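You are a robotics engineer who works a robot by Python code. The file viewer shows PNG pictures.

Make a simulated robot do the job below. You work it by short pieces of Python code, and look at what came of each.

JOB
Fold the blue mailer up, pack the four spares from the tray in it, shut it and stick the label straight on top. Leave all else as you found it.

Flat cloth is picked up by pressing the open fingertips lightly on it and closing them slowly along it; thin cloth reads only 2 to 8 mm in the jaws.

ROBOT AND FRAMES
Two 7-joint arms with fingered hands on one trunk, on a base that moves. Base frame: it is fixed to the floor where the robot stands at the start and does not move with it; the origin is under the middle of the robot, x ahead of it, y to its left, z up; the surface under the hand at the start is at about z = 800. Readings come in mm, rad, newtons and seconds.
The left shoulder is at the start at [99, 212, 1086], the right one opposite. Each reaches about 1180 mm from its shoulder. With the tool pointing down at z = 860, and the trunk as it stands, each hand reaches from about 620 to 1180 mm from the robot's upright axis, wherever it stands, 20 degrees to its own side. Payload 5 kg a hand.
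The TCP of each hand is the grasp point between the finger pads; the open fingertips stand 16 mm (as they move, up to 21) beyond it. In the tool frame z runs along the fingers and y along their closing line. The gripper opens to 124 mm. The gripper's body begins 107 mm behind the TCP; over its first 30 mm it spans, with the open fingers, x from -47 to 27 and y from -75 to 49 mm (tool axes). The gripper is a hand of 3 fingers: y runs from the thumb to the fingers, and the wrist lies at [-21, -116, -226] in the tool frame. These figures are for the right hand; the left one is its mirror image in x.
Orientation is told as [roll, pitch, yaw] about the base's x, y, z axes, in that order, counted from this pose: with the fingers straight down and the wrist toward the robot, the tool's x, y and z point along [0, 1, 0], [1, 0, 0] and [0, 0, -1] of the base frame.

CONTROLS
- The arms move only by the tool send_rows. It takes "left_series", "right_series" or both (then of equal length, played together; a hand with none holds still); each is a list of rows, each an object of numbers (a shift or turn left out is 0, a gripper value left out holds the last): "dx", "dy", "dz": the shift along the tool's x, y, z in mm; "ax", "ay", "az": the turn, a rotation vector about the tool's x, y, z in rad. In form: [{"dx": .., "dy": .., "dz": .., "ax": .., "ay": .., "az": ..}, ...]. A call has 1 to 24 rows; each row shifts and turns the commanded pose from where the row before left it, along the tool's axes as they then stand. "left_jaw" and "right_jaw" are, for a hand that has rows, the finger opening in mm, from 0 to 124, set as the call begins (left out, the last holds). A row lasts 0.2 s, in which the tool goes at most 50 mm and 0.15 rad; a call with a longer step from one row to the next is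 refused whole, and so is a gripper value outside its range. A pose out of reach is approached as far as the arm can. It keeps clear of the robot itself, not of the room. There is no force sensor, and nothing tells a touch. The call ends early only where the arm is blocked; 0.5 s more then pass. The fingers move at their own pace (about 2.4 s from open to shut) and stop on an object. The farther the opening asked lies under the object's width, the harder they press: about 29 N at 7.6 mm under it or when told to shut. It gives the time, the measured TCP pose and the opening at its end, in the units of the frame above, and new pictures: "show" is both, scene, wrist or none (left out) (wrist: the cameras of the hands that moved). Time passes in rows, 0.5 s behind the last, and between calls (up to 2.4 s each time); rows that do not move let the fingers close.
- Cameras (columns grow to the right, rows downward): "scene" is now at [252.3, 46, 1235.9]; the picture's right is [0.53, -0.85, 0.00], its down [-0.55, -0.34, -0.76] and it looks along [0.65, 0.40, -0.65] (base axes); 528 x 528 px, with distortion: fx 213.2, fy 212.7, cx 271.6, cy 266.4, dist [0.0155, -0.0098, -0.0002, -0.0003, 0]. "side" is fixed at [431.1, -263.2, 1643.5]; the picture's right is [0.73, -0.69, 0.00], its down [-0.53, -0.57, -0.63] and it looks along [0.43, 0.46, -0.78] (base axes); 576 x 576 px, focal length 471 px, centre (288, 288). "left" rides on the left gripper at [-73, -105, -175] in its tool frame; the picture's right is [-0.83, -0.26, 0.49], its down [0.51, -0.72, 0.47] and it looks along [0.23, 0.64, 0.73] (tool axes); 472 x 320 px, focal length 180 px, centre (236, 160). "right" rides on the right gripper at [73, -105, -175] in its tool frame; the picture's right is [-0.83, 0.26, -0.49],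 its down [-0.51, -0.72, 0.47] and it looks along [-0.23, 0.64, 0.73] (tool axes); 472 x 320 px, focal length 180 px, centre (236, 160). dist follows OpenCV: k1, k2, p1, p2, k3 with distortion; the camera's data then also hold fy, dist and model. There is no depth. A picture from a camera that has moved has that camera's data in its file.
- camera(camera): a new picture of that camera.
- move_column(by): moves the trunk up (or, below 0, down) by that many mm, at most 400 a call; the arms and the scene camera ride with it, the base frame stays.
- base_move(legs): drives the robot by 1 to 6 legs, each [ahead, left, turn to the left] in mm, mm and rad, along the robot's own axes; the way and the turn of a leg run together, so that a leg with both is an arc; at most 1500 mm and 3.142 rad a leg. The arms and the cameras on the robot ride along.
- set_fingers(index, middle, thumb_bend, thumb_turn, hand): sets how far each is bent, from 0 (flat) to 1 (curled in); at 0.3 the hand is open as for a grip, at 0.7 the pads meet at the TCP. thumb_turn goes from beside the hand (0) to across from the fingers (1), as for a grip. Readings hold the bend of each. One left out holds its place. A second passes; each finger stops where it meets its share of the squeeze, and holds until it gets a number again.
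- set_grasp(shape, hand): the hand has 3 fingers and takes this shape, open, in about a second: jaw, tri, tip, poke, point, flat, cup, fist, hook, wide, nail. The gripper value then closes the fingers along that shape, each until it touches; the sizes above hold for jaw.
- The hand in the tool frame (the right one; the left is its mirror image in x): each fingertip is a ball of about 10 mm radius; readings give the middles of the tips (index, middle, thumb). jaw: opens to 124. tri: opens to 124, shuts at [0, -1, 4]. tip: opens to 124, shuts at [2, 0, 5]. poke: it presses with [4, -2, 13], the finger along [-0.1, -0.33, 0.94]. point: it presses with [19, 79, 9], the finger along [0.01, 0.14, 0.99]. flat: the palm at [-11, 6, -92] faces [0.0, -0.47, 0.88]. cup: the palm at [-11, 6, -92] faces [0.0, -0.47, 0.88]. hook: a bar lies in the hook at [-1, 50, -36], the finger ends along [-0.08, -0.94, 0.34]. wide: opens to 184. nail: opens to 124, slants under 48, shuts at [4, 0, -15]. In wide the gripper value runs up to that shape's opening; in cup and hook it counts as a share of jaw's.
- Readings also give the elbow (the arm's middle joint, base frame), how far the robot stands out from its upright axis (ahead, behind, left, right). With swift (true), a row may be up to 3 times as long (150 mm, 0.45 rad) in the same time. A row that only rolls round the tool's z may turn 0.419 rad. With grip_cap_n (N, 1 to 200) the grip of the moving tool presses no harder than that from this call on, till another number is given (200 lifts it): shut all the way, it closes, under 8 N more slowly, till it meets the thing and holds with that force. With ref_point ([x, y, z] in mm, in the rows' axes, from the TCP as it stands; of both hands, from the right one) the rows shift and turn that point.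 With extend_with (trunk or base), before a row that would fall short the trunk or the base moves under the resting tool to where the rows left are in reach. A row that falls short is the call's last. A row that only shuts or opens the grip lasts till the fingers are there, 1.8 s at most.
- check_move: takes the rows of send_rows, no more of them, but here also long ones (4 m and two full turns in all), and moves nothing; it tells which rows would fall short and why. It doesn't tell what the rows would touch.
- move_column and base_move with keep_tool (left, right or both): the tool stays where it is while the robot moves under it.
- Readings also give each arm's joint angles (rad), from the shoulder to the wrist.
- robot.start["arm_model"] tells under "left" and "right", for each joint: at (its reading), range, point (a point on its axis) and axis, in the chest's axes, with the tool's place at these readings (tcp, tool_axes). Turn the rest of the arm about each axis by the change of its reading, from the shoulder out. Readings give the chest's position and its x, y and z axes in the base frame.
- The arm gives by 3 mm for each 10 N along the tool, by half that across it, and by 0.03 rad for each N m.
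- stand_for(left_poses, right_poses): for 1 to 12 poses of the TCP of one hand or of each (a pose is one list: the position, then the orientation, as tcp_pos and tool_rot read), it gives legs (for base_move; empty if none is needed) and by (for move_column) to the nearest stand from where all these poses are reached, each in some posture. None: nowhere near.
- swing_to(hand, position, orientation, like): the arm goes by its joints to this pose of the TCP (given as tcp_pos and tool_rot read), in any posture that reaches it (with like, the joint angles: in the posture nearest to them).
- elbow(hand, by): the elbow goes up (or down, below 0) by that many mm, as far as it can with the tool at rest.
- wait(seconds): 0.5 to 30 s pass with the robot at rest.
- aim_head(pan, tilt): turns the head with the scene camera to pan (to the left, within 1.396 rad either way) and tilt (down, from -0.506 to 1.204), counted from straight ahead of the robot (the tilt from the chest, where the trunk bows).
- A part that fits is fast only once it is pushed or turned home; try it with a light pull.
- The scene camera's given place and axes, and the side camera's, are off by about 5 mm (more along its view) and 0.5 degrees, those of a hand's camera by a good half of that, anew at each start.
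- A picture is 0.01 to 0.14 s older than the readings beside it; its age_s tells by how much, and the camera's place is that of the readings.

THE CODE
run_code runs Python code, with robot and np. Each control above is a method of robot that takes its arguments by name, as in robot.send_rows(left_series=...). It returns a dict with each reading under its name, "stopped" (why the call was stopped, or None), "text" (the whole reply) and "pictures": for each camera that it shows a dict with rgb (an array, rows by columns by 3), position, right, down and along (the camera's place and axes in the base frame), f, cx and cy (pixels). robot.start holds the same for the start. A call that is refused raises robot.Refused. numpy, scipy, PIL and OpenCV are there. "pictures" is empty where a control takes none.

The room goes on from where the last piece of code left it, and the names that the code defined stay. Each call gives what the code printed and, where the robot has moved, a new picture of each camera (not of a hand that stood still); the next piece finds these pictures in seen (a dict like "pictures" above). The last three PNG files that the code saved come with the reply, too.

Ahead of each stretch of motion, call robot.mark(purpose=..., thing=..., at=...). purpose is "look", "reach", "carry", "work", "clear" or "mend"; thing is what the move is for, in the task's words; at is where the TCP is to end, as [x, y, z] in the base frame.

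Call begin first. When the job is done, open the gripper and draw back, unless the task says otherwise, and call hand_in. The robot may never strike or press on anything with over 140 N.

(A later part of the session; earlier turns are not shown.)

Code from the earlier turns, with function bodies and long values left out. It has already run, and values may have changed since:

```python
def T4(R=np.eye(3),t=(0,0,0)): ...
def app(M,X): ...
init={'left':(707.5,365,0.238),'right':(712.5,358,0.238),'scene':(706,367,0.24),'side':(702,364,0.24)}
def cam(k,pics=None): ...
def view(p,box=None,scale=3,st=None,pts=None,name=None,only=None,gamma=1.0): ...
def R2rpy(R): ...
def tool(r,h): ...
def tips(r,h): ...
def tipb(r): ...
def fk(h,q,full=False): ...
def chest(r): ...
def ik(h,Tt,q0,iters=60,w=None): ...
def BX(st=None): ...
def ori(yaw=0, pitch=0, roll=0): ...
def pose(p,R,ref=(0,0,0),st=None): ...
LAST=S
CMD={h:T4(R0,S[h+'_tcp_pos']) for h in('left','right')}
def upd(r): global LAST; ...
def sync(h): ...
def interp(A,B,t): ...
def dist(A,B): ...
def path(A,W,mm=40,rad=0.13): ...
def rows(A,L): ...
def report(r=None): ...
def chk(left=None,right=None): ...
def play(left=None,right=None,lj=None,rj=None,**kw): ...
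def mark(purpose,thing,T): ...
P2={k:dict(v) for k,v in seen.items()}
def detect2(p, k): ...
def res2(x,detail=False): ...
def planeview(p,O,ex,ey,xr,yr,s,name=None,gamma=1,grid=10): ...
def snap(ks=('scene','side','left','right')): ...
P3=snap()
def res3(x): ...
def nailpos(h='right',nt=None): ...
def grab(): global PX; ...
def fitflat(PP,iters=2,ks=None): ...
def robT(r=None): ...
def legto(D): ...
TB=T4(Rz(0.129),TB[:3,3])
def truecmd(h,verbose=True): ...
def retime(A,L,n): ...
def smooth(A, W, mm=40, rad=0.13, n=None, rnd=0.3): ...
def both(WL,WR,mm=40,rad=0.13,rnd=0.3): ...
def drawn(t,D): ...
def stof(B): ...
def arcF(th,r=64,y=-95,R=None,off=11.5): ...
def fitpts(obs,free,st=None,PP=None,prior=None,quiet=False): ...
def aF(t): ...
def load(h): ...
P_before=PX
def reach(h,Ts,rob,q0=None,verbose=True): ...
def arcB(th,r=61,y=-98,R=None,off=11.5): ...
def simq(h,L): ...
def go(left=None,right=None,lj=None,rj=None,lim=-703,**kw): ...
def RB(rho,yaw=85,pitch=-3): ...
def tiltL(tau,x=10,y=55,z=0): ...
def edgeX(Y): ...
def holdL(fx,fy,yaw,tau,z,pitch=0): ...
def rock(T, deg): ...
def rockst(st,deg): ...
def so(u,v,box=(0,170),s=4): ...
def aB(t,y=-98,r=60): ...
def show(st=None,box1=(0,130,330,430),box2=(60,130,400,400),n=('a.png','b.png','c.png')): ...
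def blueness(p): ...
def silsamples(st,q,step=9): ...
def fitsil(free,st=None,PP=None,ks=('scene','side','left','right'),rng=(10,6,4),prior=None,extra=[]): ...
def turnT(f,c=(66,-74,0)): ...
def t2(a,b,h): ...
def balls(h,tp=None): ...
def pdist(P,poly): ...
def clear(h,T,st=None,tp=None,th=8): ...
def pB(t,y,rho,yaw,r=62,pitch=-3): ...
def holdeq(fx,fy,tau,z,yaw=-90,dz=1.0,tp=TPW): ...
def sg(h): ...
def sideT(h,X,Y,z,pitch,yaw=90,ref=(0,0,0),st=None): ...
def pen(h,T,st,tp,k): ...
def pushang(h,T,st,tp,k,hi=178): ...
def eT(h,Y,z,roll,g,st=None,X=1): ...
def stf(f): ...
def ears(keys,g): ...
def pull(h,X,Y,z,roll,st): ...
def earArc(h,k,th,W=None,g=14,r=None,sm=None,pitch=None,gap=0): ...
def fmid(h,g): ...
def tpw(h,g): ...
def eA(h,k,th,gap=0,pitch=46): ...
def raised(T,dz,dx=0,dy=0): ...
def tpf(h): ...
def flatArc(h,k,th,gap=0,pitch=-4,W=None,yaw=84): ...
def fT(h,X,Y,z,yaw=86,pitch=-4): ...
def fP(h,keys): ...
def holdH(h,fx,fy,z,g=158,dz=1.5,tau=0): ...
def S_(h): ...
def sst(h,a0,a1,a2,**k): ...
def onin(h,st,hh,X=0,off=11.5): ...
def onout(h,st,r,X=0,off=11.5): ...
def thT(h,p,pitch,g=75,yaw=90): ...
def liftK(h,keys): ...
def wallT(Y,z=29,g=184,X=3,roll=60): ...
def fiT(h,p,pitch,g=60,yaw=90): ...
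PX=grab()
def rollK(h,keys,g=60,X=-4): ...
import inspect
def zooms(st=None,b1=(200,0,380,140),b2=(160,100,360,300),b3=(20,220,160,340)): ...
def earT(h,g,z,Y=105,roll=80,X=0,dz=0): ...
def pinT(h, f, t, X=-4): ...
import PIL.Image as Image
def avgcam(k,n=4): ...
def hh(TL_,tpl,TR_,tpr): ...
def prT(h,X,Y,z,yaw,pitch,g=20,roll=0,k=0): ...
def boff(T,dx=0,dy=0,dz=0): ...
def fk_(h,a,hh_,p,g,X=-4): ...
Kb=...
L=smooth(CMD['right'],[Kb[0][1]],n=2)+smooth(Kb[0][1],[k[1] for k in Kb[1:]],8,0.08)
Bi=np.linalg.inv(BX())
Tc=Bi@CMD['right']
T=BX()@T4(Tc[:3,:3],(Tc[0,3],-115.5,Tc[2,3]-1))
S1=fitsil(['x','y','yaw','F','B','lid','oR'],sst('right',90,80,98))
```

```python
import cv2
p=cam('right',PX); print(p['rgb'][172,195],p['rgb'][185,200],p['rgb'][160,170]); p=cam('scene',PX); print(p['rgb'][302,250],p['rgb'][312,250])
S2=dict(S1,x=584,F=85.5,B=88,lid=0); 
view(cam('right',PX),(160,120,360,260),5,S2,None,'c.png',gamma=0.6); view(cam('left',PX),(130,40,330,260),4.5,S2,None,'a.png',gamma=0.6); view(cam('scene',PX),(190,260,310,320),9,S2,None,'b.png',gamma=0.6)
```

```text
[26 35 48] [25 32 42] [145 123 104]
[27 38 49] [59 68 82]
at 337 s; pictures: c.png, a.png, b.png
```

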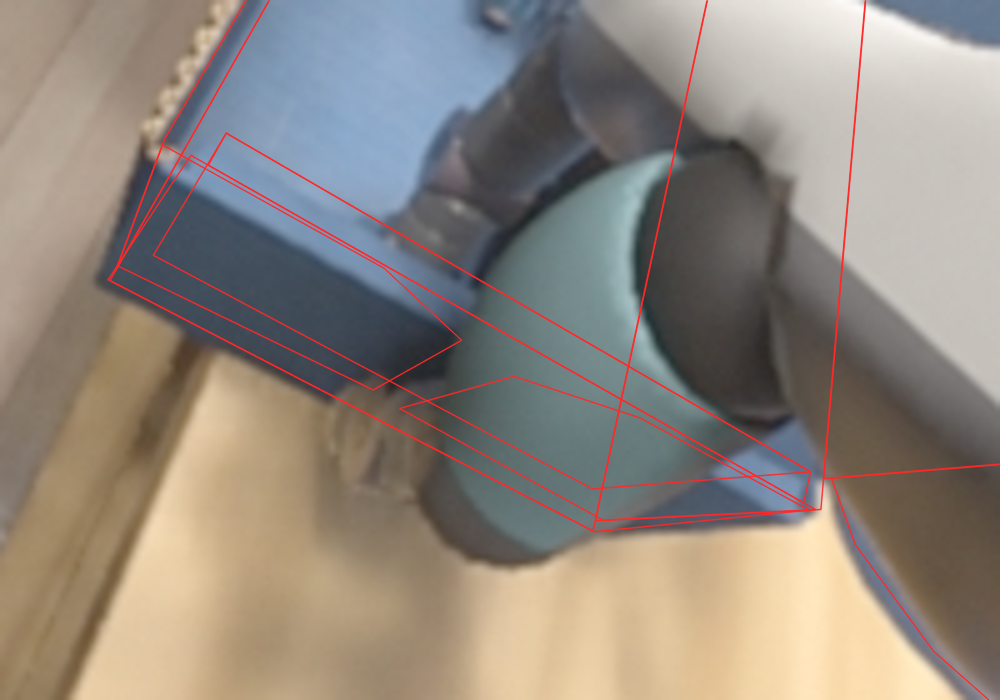

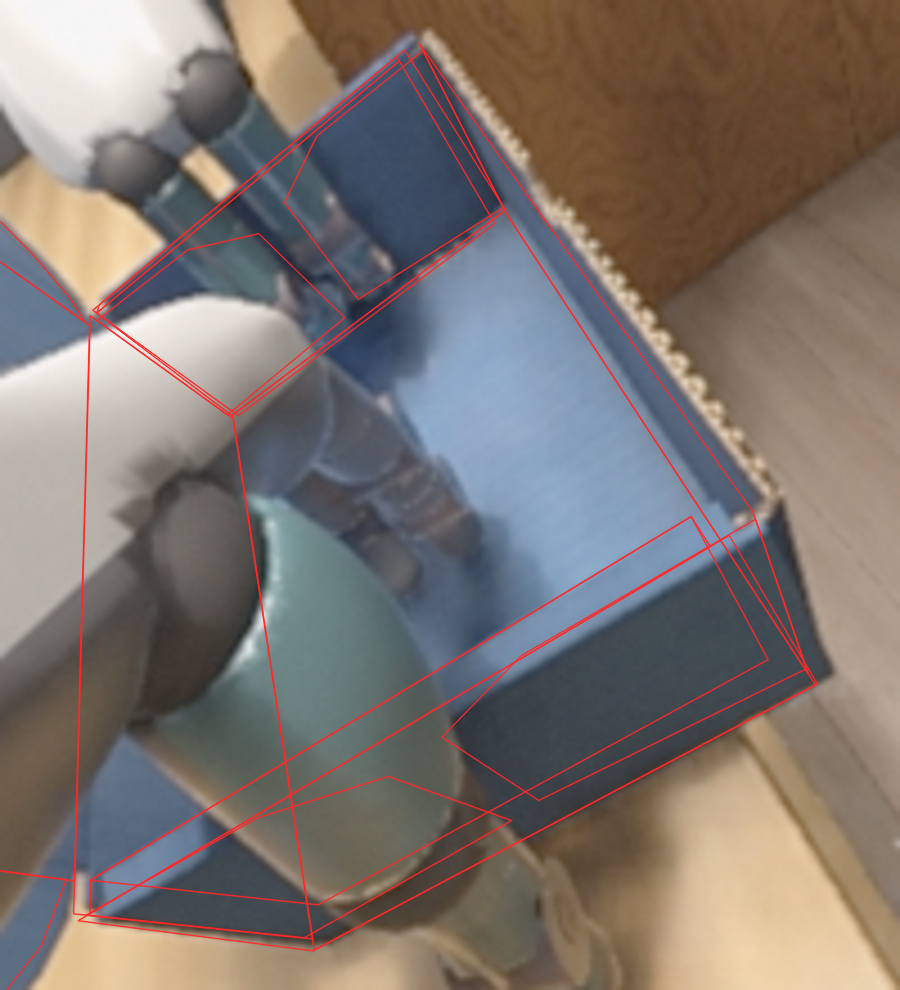

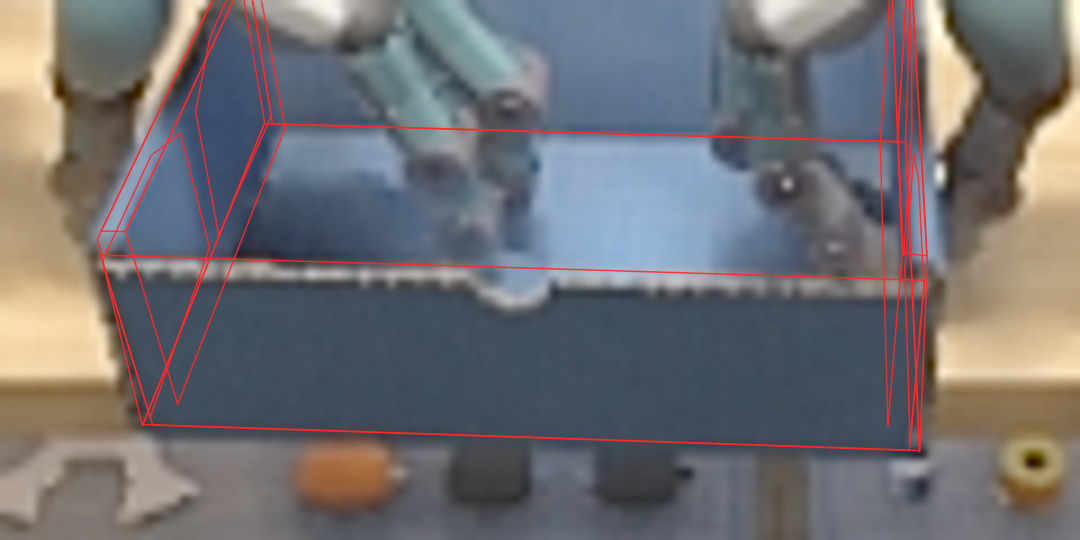

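```python
ST=dict(S1,x=583.5,y=435.3,yaw=0.075,F=83.3,B=88.3,lid=0); Bi=np.linalg.inv(BX()); print(np.round(app(np.linalg.inv(TB),(ST['x'],ST['y'],800))))
c=app(TB,(145,28,0)); SN=dict(ST,x=c[0],y=c[1],yaw=0.129); D=BX(SN)@Bi
RT=D@CMD['right']; tpl=tpw('left',26)
PL=pose((-60,-113.3,104),ori(-35,26,0),tpl[1],st=SN)
U=raised(CMD['left'],100)
L1=smooth(CMD['left'],[U],25,0.1)
W=[raised(interp(U,PL,0.45),35,-45*np.cos(.129),-45*np.sin(.129)),raised(interp(U,PL,0.85),28,-15,-2),PL]
L2=smooth(U,W,30,0.13); n=len(L2); R2=smooth(CMD['right'],[RT],n=6)+[RT]*(n-6); print(len(L1),n)
for i,(Tl,Tr) in enumerate(zip(L1+L2,[CMD['right']]*len(L1)+R2)):
    M=Tr@np.linalg.inv(CMD['right'])@BX(); st=dict(ST,x=M[0,3],y=M[1,3],yaw=np.arctan2(M[1,0],M[0,0])); tp=tpw('left',108 if i<len(L1) else max(26,108-10*(i-len(L1))))
    print(np.round(app(np.linalg.inv(BX(st))@Tl,tp)).tolist(),clear('left',Tl,st,tp,th=8),hh(Tl,tp,Tr,None))
print(np.round([o[0] for o in simq('left',L1+L2)][-1],2))
```

```text
[49. 70.  0.]
4 10
[[-8.0, 31.0, 24.0], [16.0, 30.0, 24.0], [1.0, 159.0, 34.0]]  LmidP-RmidP +49
[[-8.0, 31.0, 49.0], [16.0, 30.0, 49.0], [1.0, 159.0, 59.0]]  LmidP-RmidP +53
[[-8.0, 31.0, 74.0], [16.0, 30.0, 74.0], [1.0, 159.0, 84.0]]  LmidP-RmidP +58
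[[-8.0, 31.0, 99.0], [16.0, 30.0, 99.0], [1.0, 159.0, 109.0]]  LmidP-RmidP +65
[[-26.0, 10.0, 109.0], [-2.0, 12.0, 109.0], [-28.0, 139.0, 112.0]]  LidxD-RidxP +50
[[-46.0, -4.0, 118.0], [-22.0, 0.0, 119.0], [-57.0, 115.0, 116.0]]  LmidD-RidxP +43
[[-66.0, -17.0, 127.0], [-43.0, -11.0, 128.0], [-86.0, 90.0, 119.0]]  LmidD-RidxP +39
[[-86.0, -30.0, 134.0], [-64.0, -22.0, 136.0], [-112.0, 64.0, 122.0]]  LmidT-RidxP +42
[[-100.0, -43.0, 138.0], [-79.0, -33.0, 140.0], [-130.0, 39.0, 123.0]]  LmidT-RidxP +47
[[-109.0, -56.0, 137.0], [-88.0, -43.0, 139.0], [-141.0, 14.0, 119.0]]  LmidT-RidxP +51
[[-100.0, -76.0, 136.0], [-81.0, -61.0, 137.0], [-133.0, -18.0, 116.0]]  LmidT-Rpalm +38
[[-91.0, -96.0, 132.0], [-74.0, -79.0, 133.0], [-123.0, -50.0, 112.0]]  LmidD-Rpalm +25
[[-84.0, -114.0, 120.0], [-68.0, -96.0, 120.0], [-112.0, -79.0, 101.0]]  LmidP-Rpalm +11
[[-74.0, -133.0, 104.0], [-60.0, -113.0, 104.0], [-103.0, -102.0, 84.0]]  LmidP-Rpalm +1
[ 1.55  0.43 -0.87  2.03  0.52 -1.2   0.58]
at 337 s; pictures: none, as the robot has not moved
```

```python
PL=pose((-70,-113.3,104),ori(-35,29,0),tpl[1],st=SN); print(hh(PL,tpl,RT,None))
W=[raised(interp(U,PL,0.45),30,-35*np.cos(.129),-35*np.sin(.129)),raised(interp(U,PL,0.85),24,-15,-2),PL]
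L2=smooth(U,W,30,0.13); n=len(L2); R2=smooth(CMD['right'],[RT],n=6)+[RT]*(n-6)
mark('clear','blue mailer floor (left hand lets go)',U)
r=go(L1)
mark('carry','blue mailer (slide it fully onto the bench; left hand to the right wall top)',RT)
r=go(L2,R2,26,None); ST=dict(SN); ST.update(oR=90,sR=76,iR=104); Bi=np.linalg.inv(BX()); report()
grab(); S1=fitsil(['x','y','yaw','F','B','lid']); show(S1)
```

```text
LmidP-Rpalm +13
right elbow y min/end -460 -423
right elbow now [-198. -421.  218.]
left tcp [ -97.3 -114.6  100.9] err [ 0.7 -2.1  2.2] [-0.005 -0.     0.002] gap 26.9 q [1.42, 0.35, -0.74, 2.07, 0.44, -1.23, 0.48]
    tips(box) [[-84.1, -134.2, 107.6], [-69.1, -114.1, 108.3], [-113.2, -103.2, 86.7]] tool [[-8.5, 22.5, 4.9], [16.6, 23.6, 4.6], [0.4, -24.0, 2.9]] [0.62, 0.62, 0.61, 1.0]
right tcp [  -5.2 -123.1   30.4] err [ 3.1 -2.9 -3.1] [0.001 0.006 0.001] gap 12.1 q [2.03, 0.57, -1.28, 1.3, 1.73, -1.41, -0.87]
    tips(box) [[-14.0, -110.0, 24.5], [10.0, -107.0, 25.2], [-4.3, -131.9, 30.1]] tool [[8.9, 13.8, 3.6], [-15.0, 16.9, 2.2], [-1.0, -8.6, 1.8]] [0.68, 0.67, 0.69, 1.0]
x=674.6(1) y=403.1(0) yaw=0.234(0.005) F=89.3(1) B=90.5(1) lid=-3.3(2) | n 265 med 0.44
at 341 s; pictures: scene, right, left, side, a.png, b.png, c.png
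```

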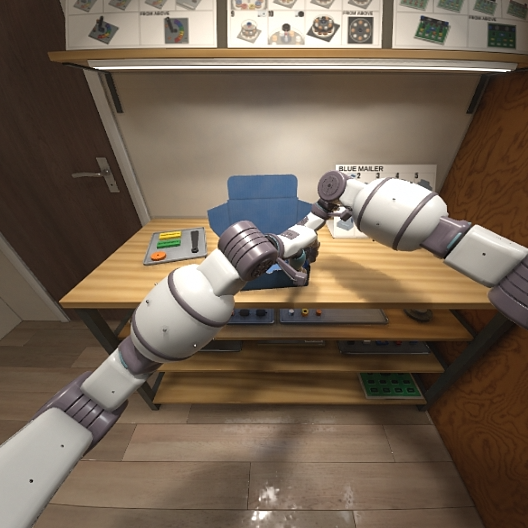

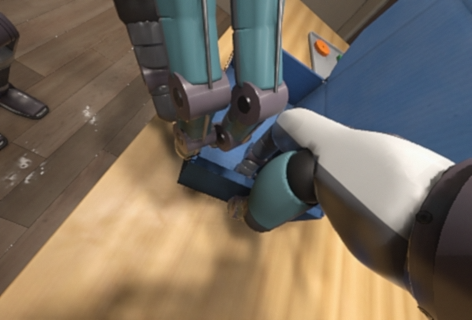

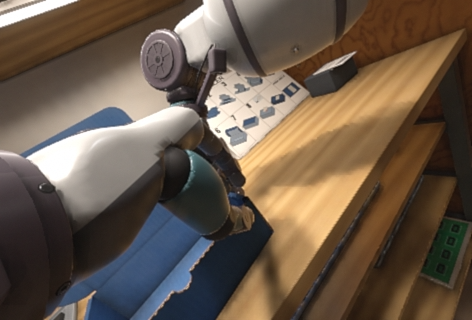

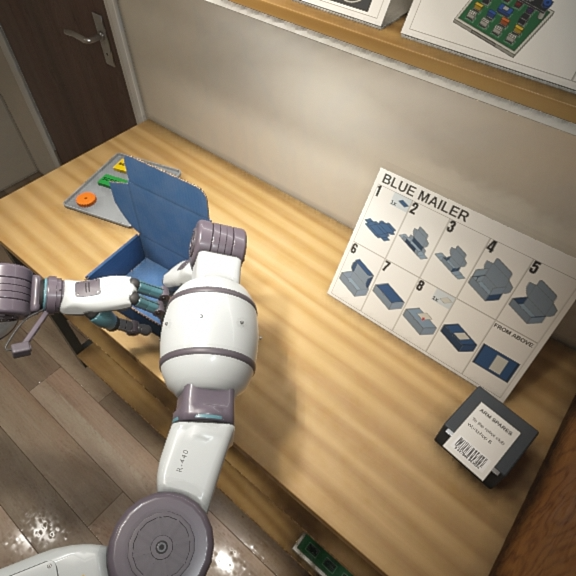

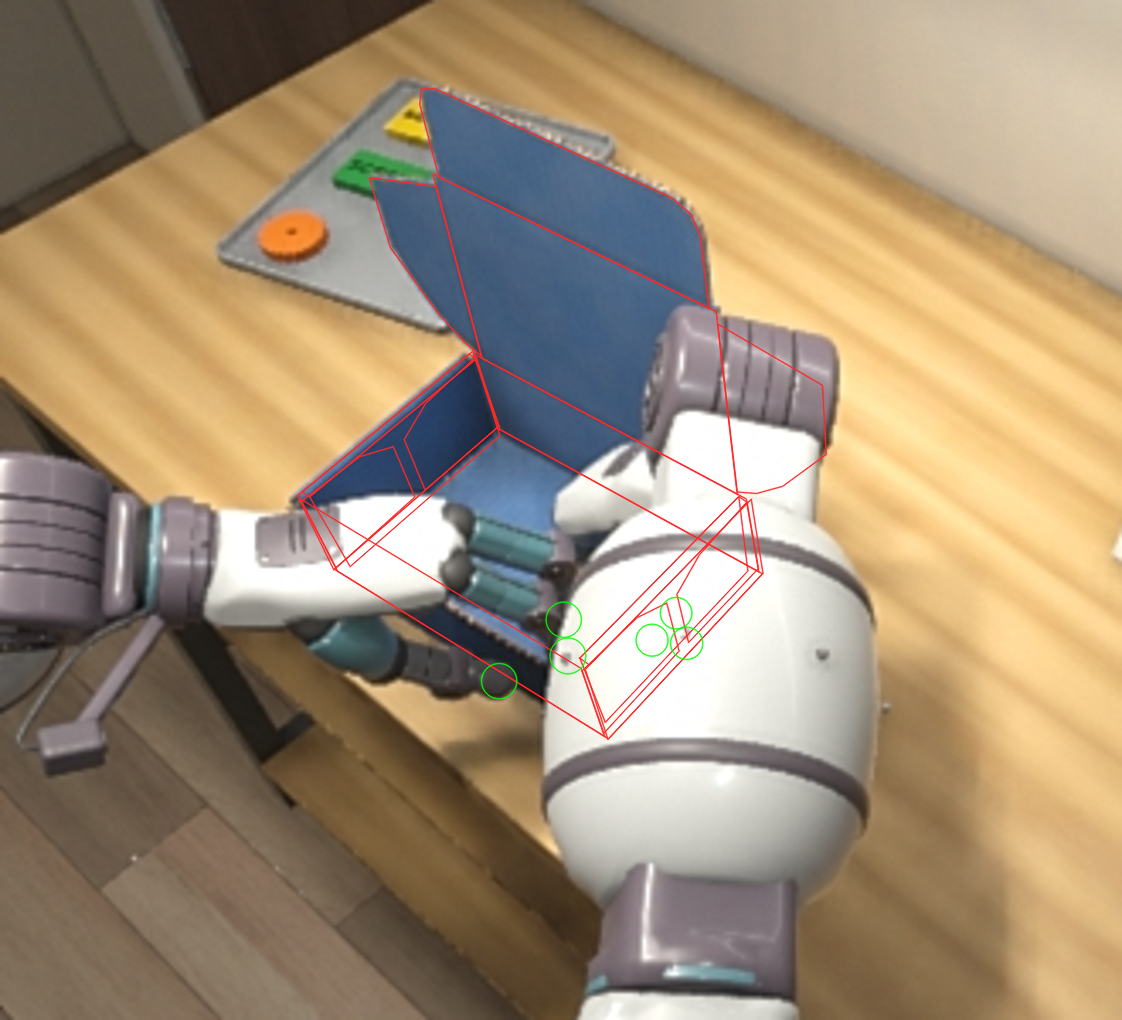

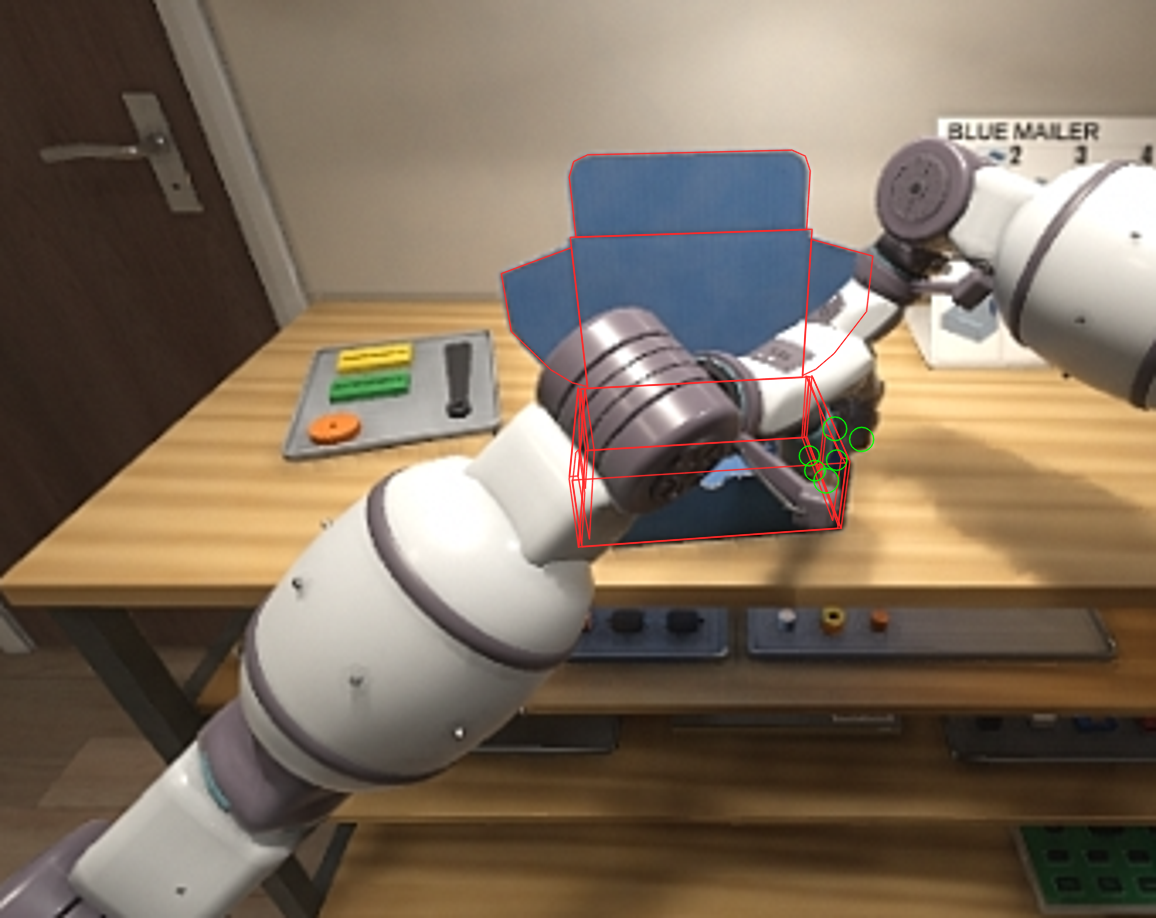

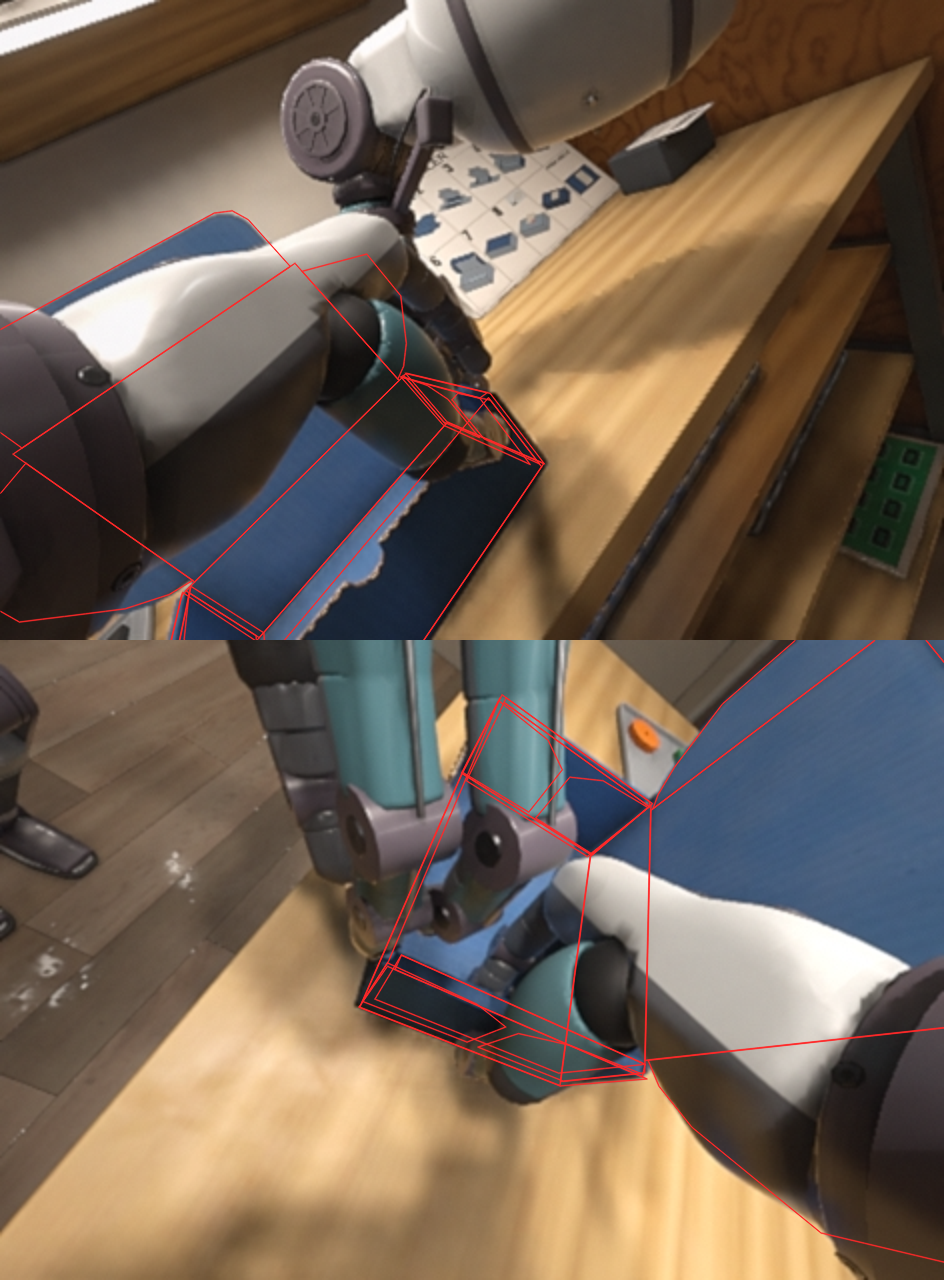

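```python
ST=fitsil(['x','y','yaw','B','lid'],dict(S1,F=83.3),prior={'B':2,'lid':2}); Bi=np.linalg.inv(BX()); report()
TRn=tool(LAST,'right'); ref=LAST['left_fingertips'][1]
for X in(-60,-63,-66):
    PT=pose((X,-113.3,88),ori(-40,28,0),ref); print(X,hh(PT,None,TRn,None),clear('left',PT))
```

```text
x=674.6(1) y=403.1(0) yaw=0.230(0.004) B=91.2(1) lid=-4.2(1) | n 248 med 0.42
left tcp [ -98.5 -103.1  100.9] err [ 0.5 -2.1  2.2] [-0.005  0.     0.002] gap 26.9 q [1.42, 0.35, -0.74, 2.07, 0.44, -1.23, 0.48]
    tips(box) [[-87.3, -123.9, 107.6], [-70.3, -105.4, 108.3], [-113.1, -90.1, 86.7]] tool [[-8.5, 22.5, 4.9], [16.6, 23.6, 4.6], [0.4, -24.0, 2.9]] [0.62, 0.62, 0.61, 1.0]
right tcp [  -7.7 -120.9   30.4] err [ 2.8 -3.2 -3.1] [0.001 0.006 0.001] gap 12.1 q [2.03, 0.57, -1.28, 1.3, 1.73, -1.41, -0.87]
    tips(box) [[-15.1, -107.0, 24.5], [9.0, -106.4, 25.2], [-7.6, -129.7, 30.1]] tool [[8.9, 13.8, 3.6], [-15.0, 16.9, 2.2], [-1.0, -8.6, 1.8]] [0.68, 0.67, 0.69, 1.0]
-60 LmidP-Rpalm +7 F:thT+7 eFR:midT+2 oR:idxT+4,midT+0 sR:idxT+4,midT-3 iR:midT-3
-63 LmidP-Rpalm +10 eFR:midT+2 oR:idxT+4,midT+0 sR:idxT+5,midT-3 iR:midT-3
-66 LmidP-Rpalm +13 F:idxT+7 eFR:midT+2 oR:idxT+5,midT+0 sR:idxT+6,midT-3 iR:midT-3
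at 341 s; pictures: none, as the robot has not moved
```

```python
PT=pose((-63,-113.0,90),ori(-40,28,0),ref)
mark('work','blue mailer right wall top (press it down)',boff(PT,0,0,-3))
L=smooth(CMD['left'],[boff(PT,0,0,9),boff(PT,0,0,2)],7,0.08,rnd=0.3)+[boff(PT,0,0,d) for d in(-2,-6,-10,-14,-17,-17)]
r=go(L); report()
grab(); view(cam('right',PX),(160,120,300,260),7,None,None,'c.png',gamma=0.6); view(cam('left',PX),(170,150,300,280),7,None,None,'a.png',gamma=0.6)
```

```text
left tcp [ -91.5 -110.9   80.9] err [-0.2  0.1 14.9] [-0.011 -0.034  0.002] gap 28.4 q [1.4, 0.34, -0.77, 2.04, 0.38, -1.18, 0.48]
    tips(box) [[-80.1, -131.5, 87.8], [-62.2, -114.2, 89.4], [-106.0, -98.0, 66.4]] tool [[-8.5, 22.5, 4.9], [16.3, 25.5, 5.1], [0.4, -24.0, 2.9]] [0.62, 0.6, 0.61, 1.0]
right tcp [  -8.7 -120.9   30.8] err [ 1.8 -3.3 -2.7] [-0.001  0.005  0.   ] gap 12.1 q [2.02, 0.56, -1.28, 1.3, 1.73, -1.41, -0.87]
    tips(box) [[-15.1, -106.5, 24.2], [9.6, -105.6, 25.0], [-8.7, -129.8, 30.5]] tool [[7.9, 14.6, 4.1], [-16.5, 18.0, 2.6], [-1.0, -8.6, 1.8]] [0.68, 0.67, 0.68, 1.0]
at 343 s; pictures: scene, left, side, c.png, a.png
```

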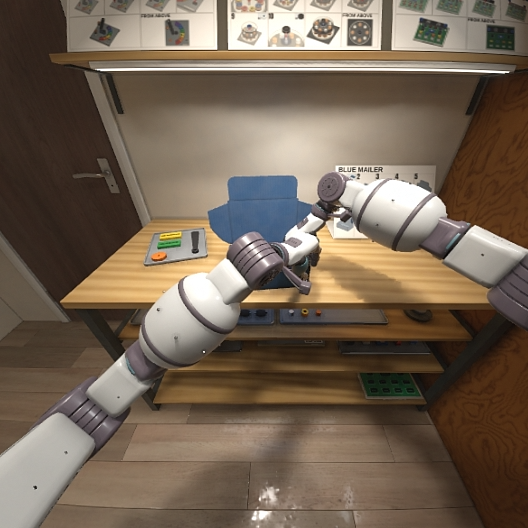

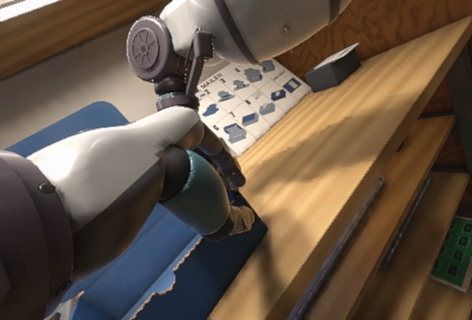

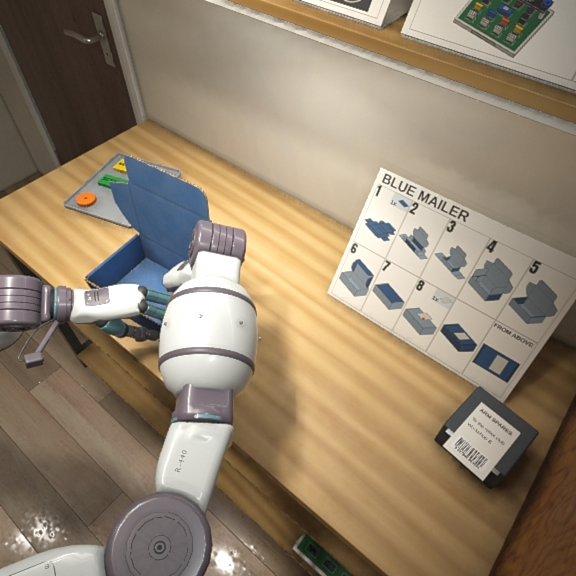

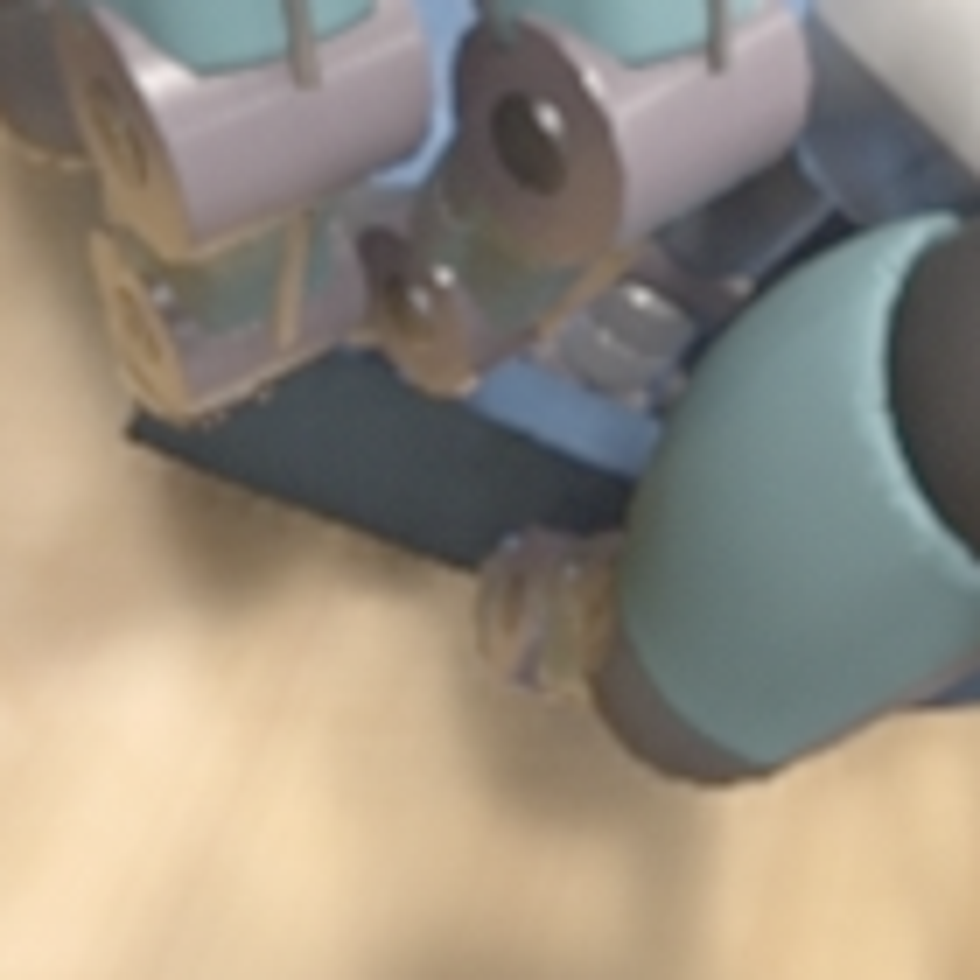

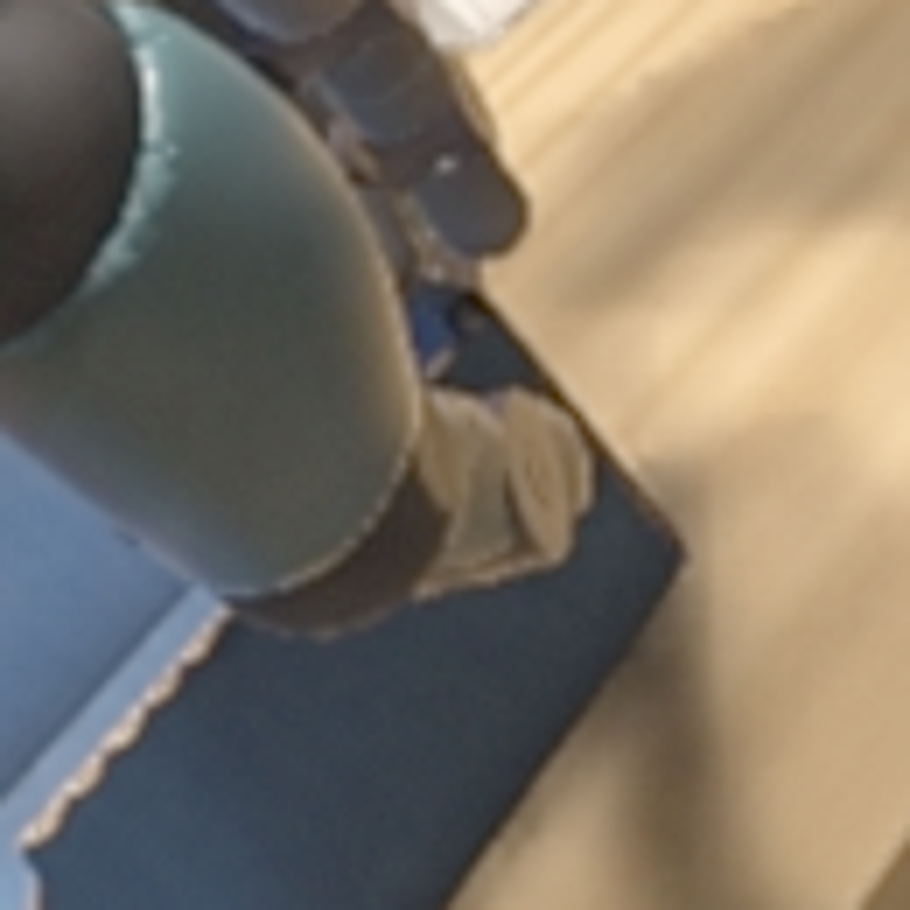

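```python
mark('clear','blue mailer right wall (let go, see if it holds)',boff(PT,-20,25,25))
r=go([boff(PT,0,0,-8),boff(PT,0,0,2),boff(PT,-6,5,13),boff(PT,-20,25,25)])
r=go(None,[raised(CMD['right'],d) for d in(1,3,6,9,12)],None,66); report()
grab(); S1=fitsil(['x','y','yaw','B','lid'],dict(ST,sR=89,iR=89),prior={'B':2,'lid':2})
view(cam('right',PX),(160,120,300,260),7,None,None,'c.png',gamma=0.6); view(cam('left',PX),(170,150,300,280),7,None,None,'a.png',gamma=0.6); view(cam('scene',PX),(250,230,330,300),11,None,None,'b.png',gamma=0.6)
```

```text
right elbow y min/end -424 -423
right elbow now [-196. -422.  226.]
left tcp [-111.   -87.2  108. ] err [ 0.3 -1.2  0. ] [-0.    -0.    -0.001] gap 26.6 q [1.42, 0.37, -0.73, 2.11, 0.46, -1.28, 0.49]
    tips(box) [[-99.5, -107.9, 114.2], [-84.6, -89.5, 114.4], [-125.9, -74.1, 94.2]] tool [[-8.5, 22.5, 4.9], [15.2, 22.2, 4.6], [0.4, -24.0, 2.9]] [0.62, 0.62, 0.61, 1.0]
right tcp [  -9.  -118.4   43.8] err [ 1.4 -0.7 -1.7] [-0.003  0.004  0.001] gap 67.3 q [2.04, 0.57, -1.27, 1.31, 1.73, -1.42, -0.85]
    tips(box) [[-12.3, -77.0, 31.3], [12.0, -77.4, 30.9], [-13.3, -161.9, 48.1]] tool [[7.8, 42.3, 5.1], [-16.4, 44.7, 5.0], [-0.6, -43.8, 3.5]] [0.49, 0.48, 0.48, 1.0]
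x=676.7(1) y=405.7(0) yaw=0.225(0.004) B=89.7(1) lid=-1.9(1) | n 271 med 0.28
at 347 s; pictures: scene, right, left, side, c.png, a.png, b.png
```

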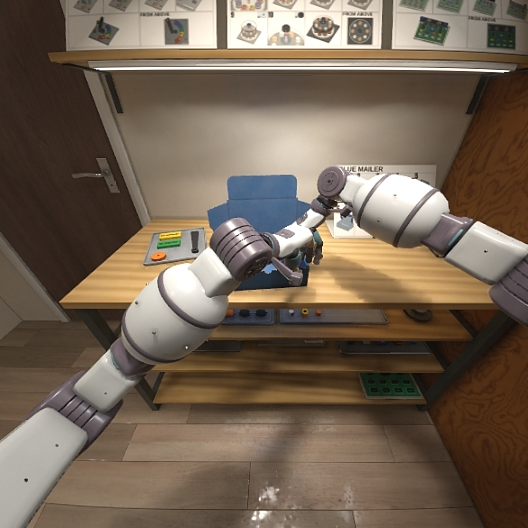

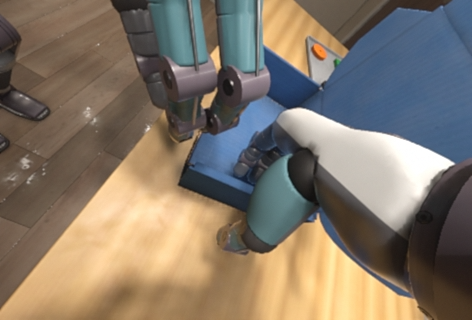

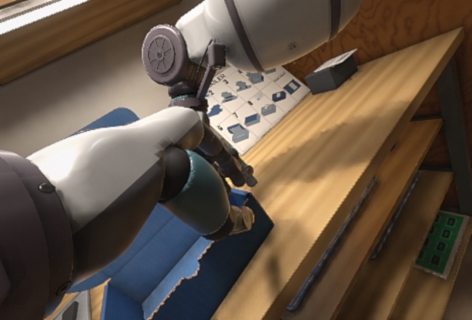

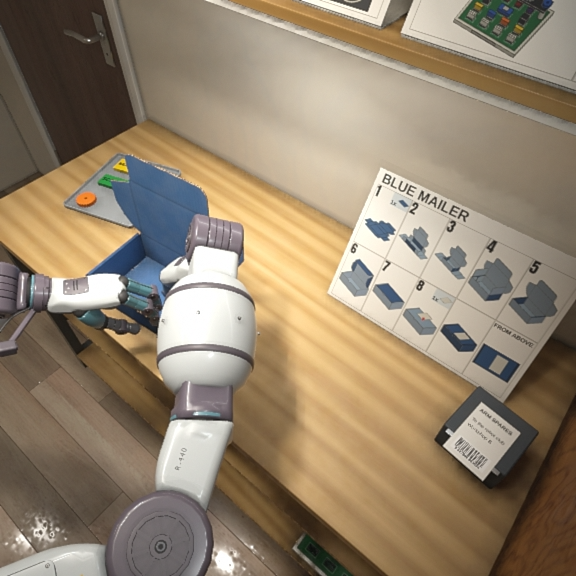

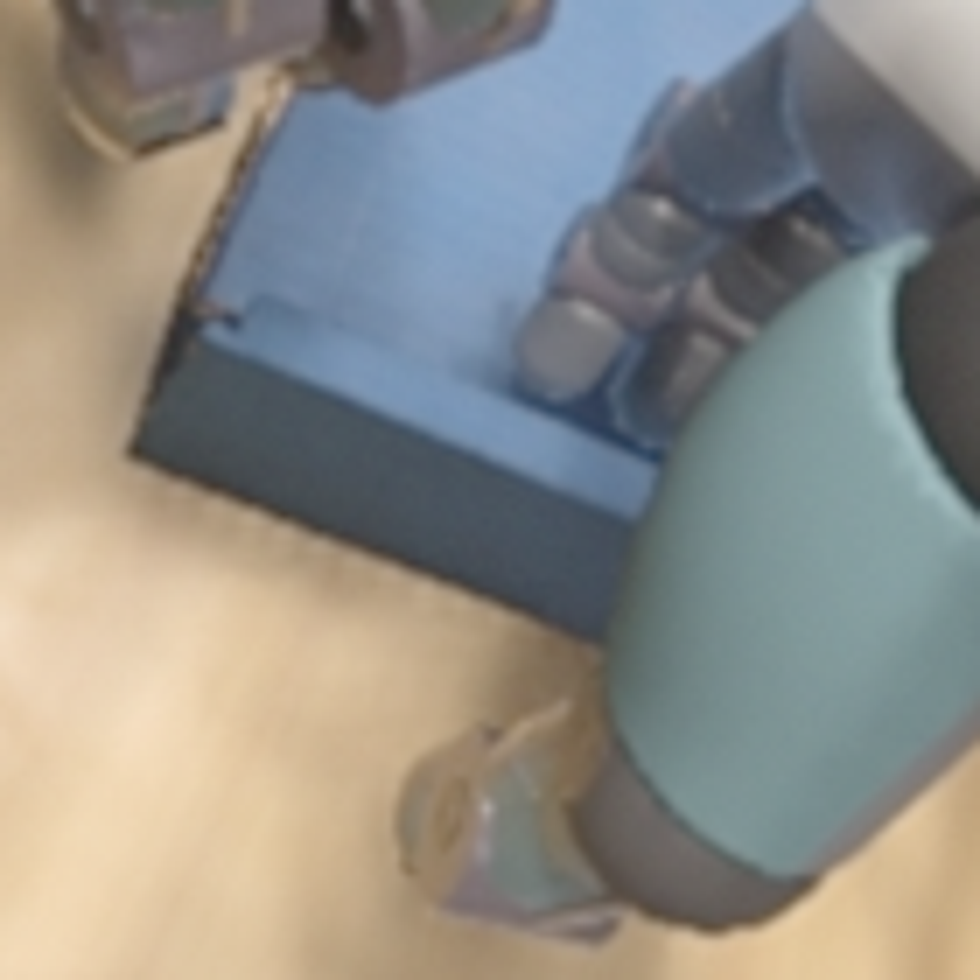

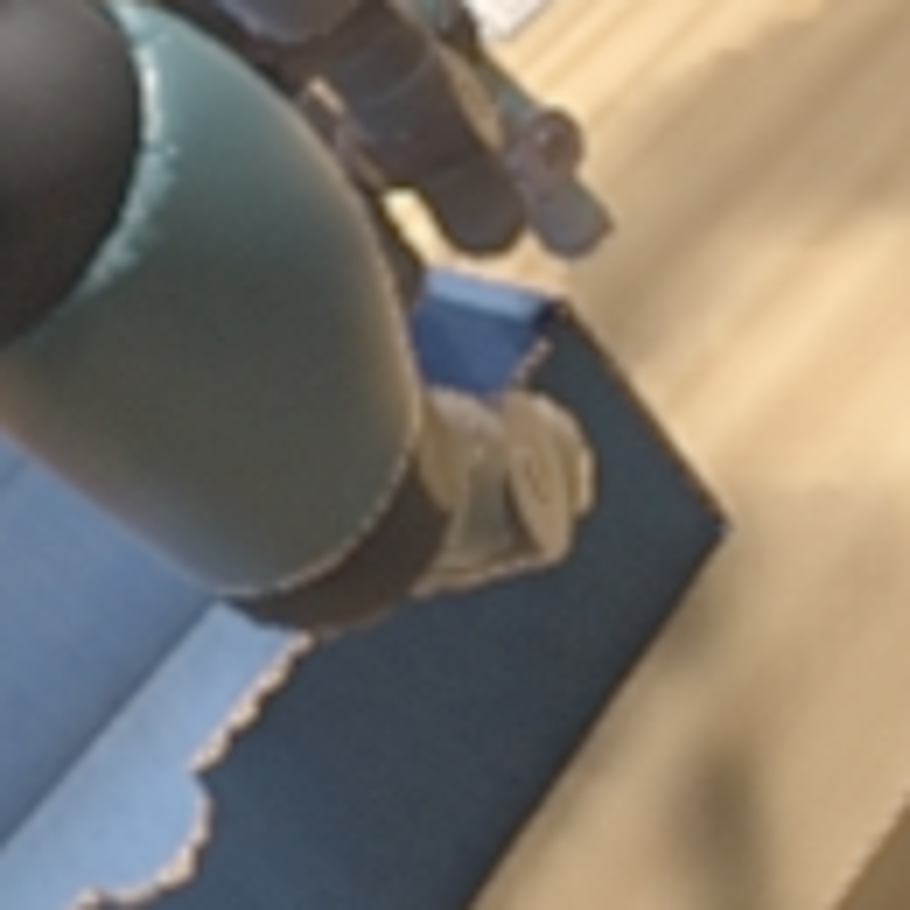

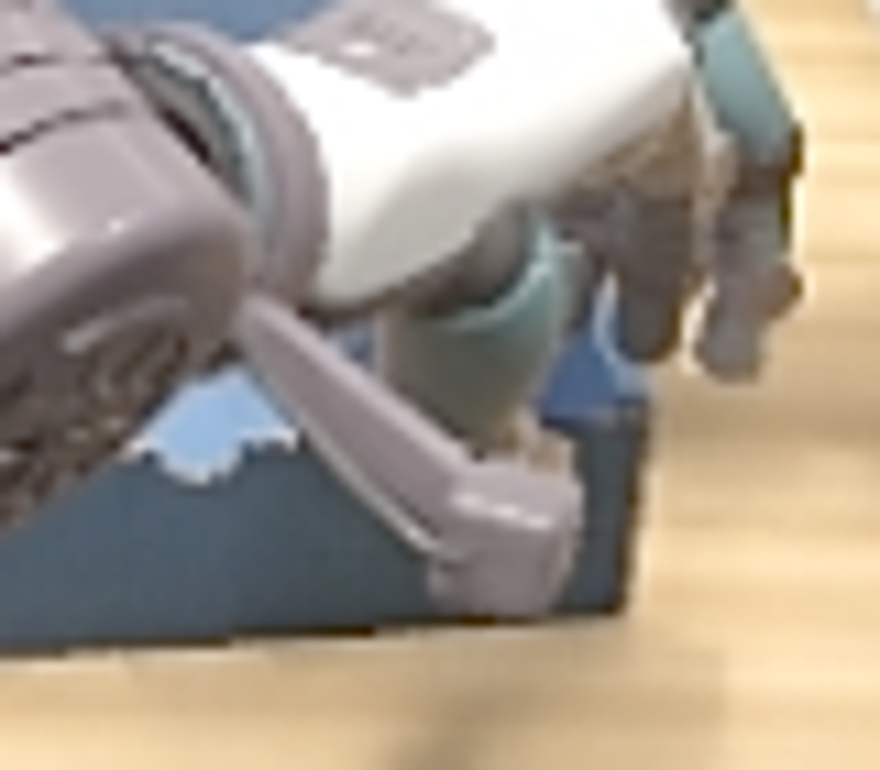

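```python
ST=dict(S1,F=83.3,oR=90.3,sR=89,iR=89); Bi=np.linalg.inv(BX())
PA={k:avgcam(k,6) for k in('side','scene')}
view(cam('scene',PA),(138,220,218,272),14,None,None,'a.png',gamma=0.9); view(cam('side',PA),(58,146,188,232),9,None,None,'b.png',gamma=0.9)
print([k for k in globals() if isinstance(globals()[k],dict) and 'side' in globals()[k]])
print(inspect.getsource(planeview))
```

```text
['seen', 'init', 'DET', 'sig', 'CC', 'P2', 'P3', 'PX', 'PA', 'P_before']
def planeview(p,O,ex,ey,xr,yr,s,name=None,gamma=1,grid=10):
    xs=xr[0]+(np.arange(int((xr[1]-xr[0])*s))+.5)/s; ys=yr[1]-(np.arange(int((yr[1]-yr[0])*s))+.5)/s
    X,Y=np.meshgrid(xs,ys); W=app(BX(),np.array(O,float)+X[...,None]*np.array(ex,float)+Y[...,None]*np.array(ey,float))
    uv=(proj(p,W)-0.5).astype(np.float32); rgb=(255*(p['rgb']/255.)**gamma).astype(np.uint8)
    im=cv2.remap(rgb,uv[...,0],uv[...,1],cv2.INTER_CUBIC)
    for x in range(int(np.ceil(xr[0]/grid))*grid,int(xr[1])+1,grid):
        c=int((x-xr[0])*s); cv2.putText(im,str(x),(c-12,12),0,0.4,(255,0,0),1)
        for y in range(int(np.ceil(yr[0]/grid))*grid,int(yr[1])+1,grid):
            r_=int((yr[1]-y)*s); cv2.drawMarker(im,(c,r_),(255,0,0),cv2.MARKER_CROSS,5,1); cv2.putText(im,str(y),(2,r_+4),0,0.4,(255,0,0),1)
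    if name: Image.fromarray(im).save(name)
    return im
at 347 s; pictures: a.png, b.png
```

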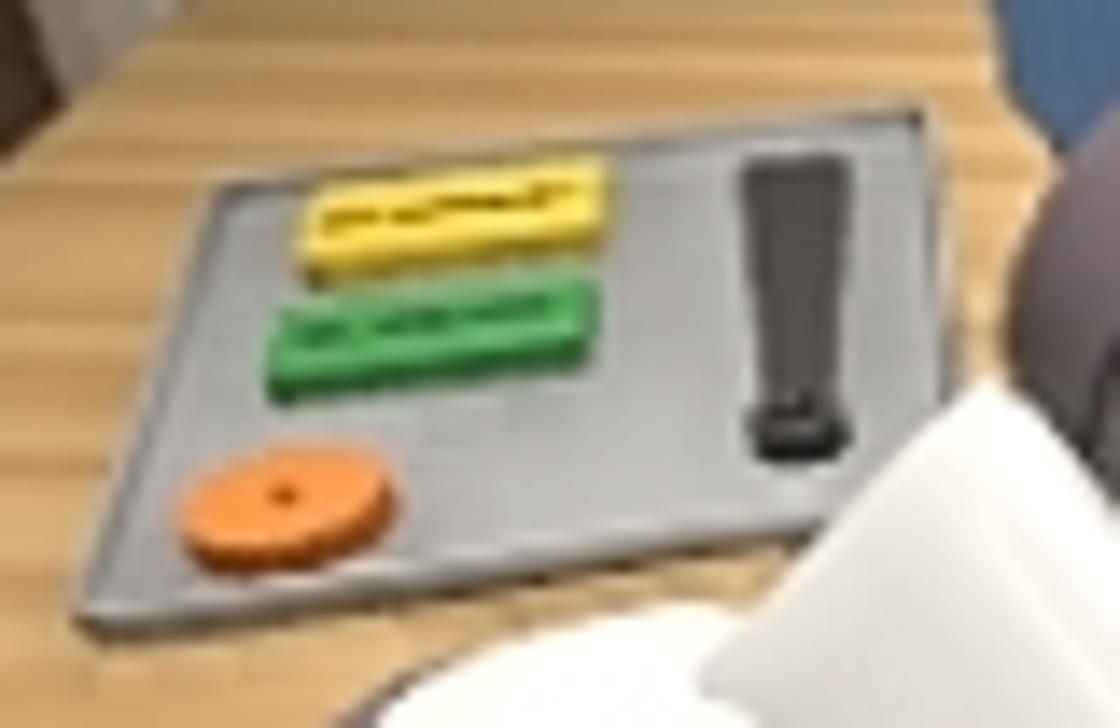

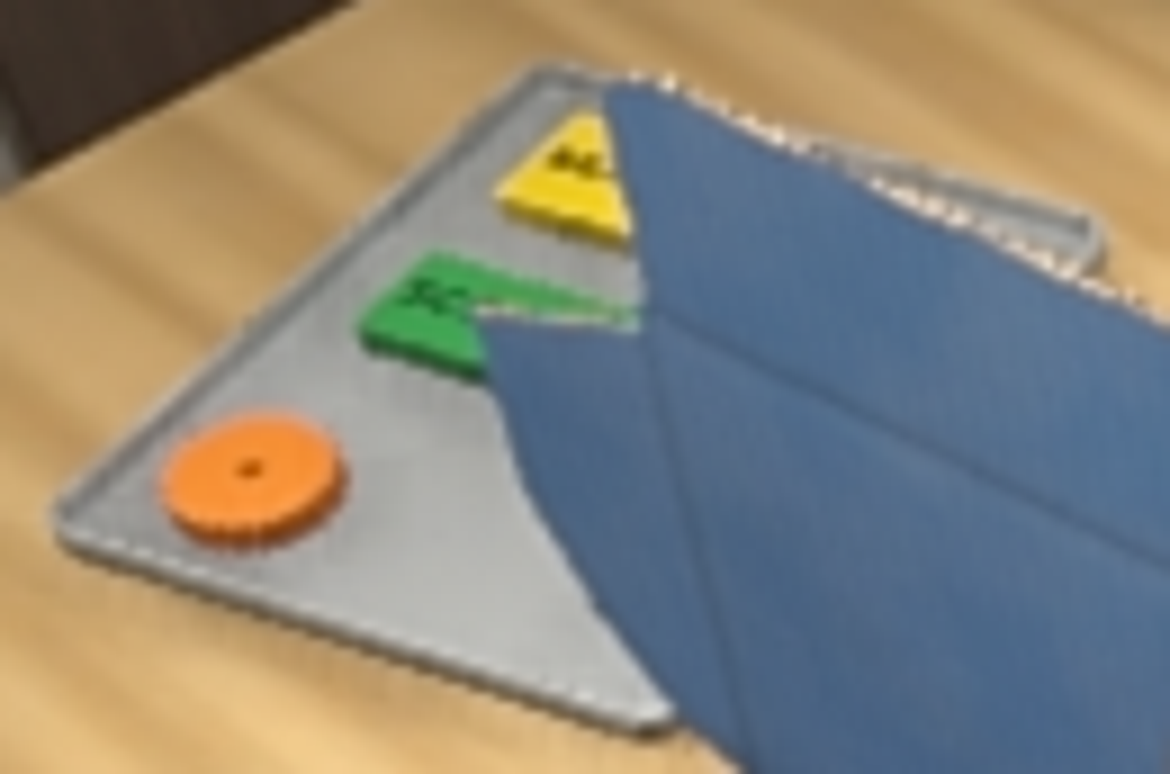

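```python
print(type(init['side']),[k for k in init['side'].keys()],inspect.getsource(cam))
sides=[cam('side',P) for P in(init,P2,P3,P_before)]
ims=[Image.fromarray(s['rgb'][146:232,58:188]).resize((520,344),Image.BICUBIC) for s in sides]
W_=Image.new('RGB',(1040,688))
for i,im in enumerate(ims): W_.paste(im,((i%2)*520,(i//2)*344))
W_.save('a.png')
view(cam('scene',init),None,2,None,None,'b.png')
```

```text
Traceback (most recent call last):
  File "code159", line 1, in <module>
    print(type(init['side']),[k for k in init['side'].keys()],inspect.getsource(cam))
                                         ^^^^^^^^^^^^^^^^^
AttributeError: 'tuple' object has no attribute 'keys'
at 347 s; pictures: none, as the robot has not moved
```

```python
sides=[cam('side',P) for P in(robot.start['pictures'],P2,P3,P_before) if 'side' in P]
ims=[Image.fromarray(s['rgb'][146:232,58:188]).resize((520,344),Image.BICUBIC) for s in sides]
W_=Image.new('RGB',(1040,688))
for i,im in enumerate(ims): W_.paste(im,((i%2)*520,(i//2)*344))
W_.save('a.png')
view(cam('scene',robot.start['pictures']),None,2,None,None,'b.png')
```

```text
at 347 s; pictures: a.png, b.png
```

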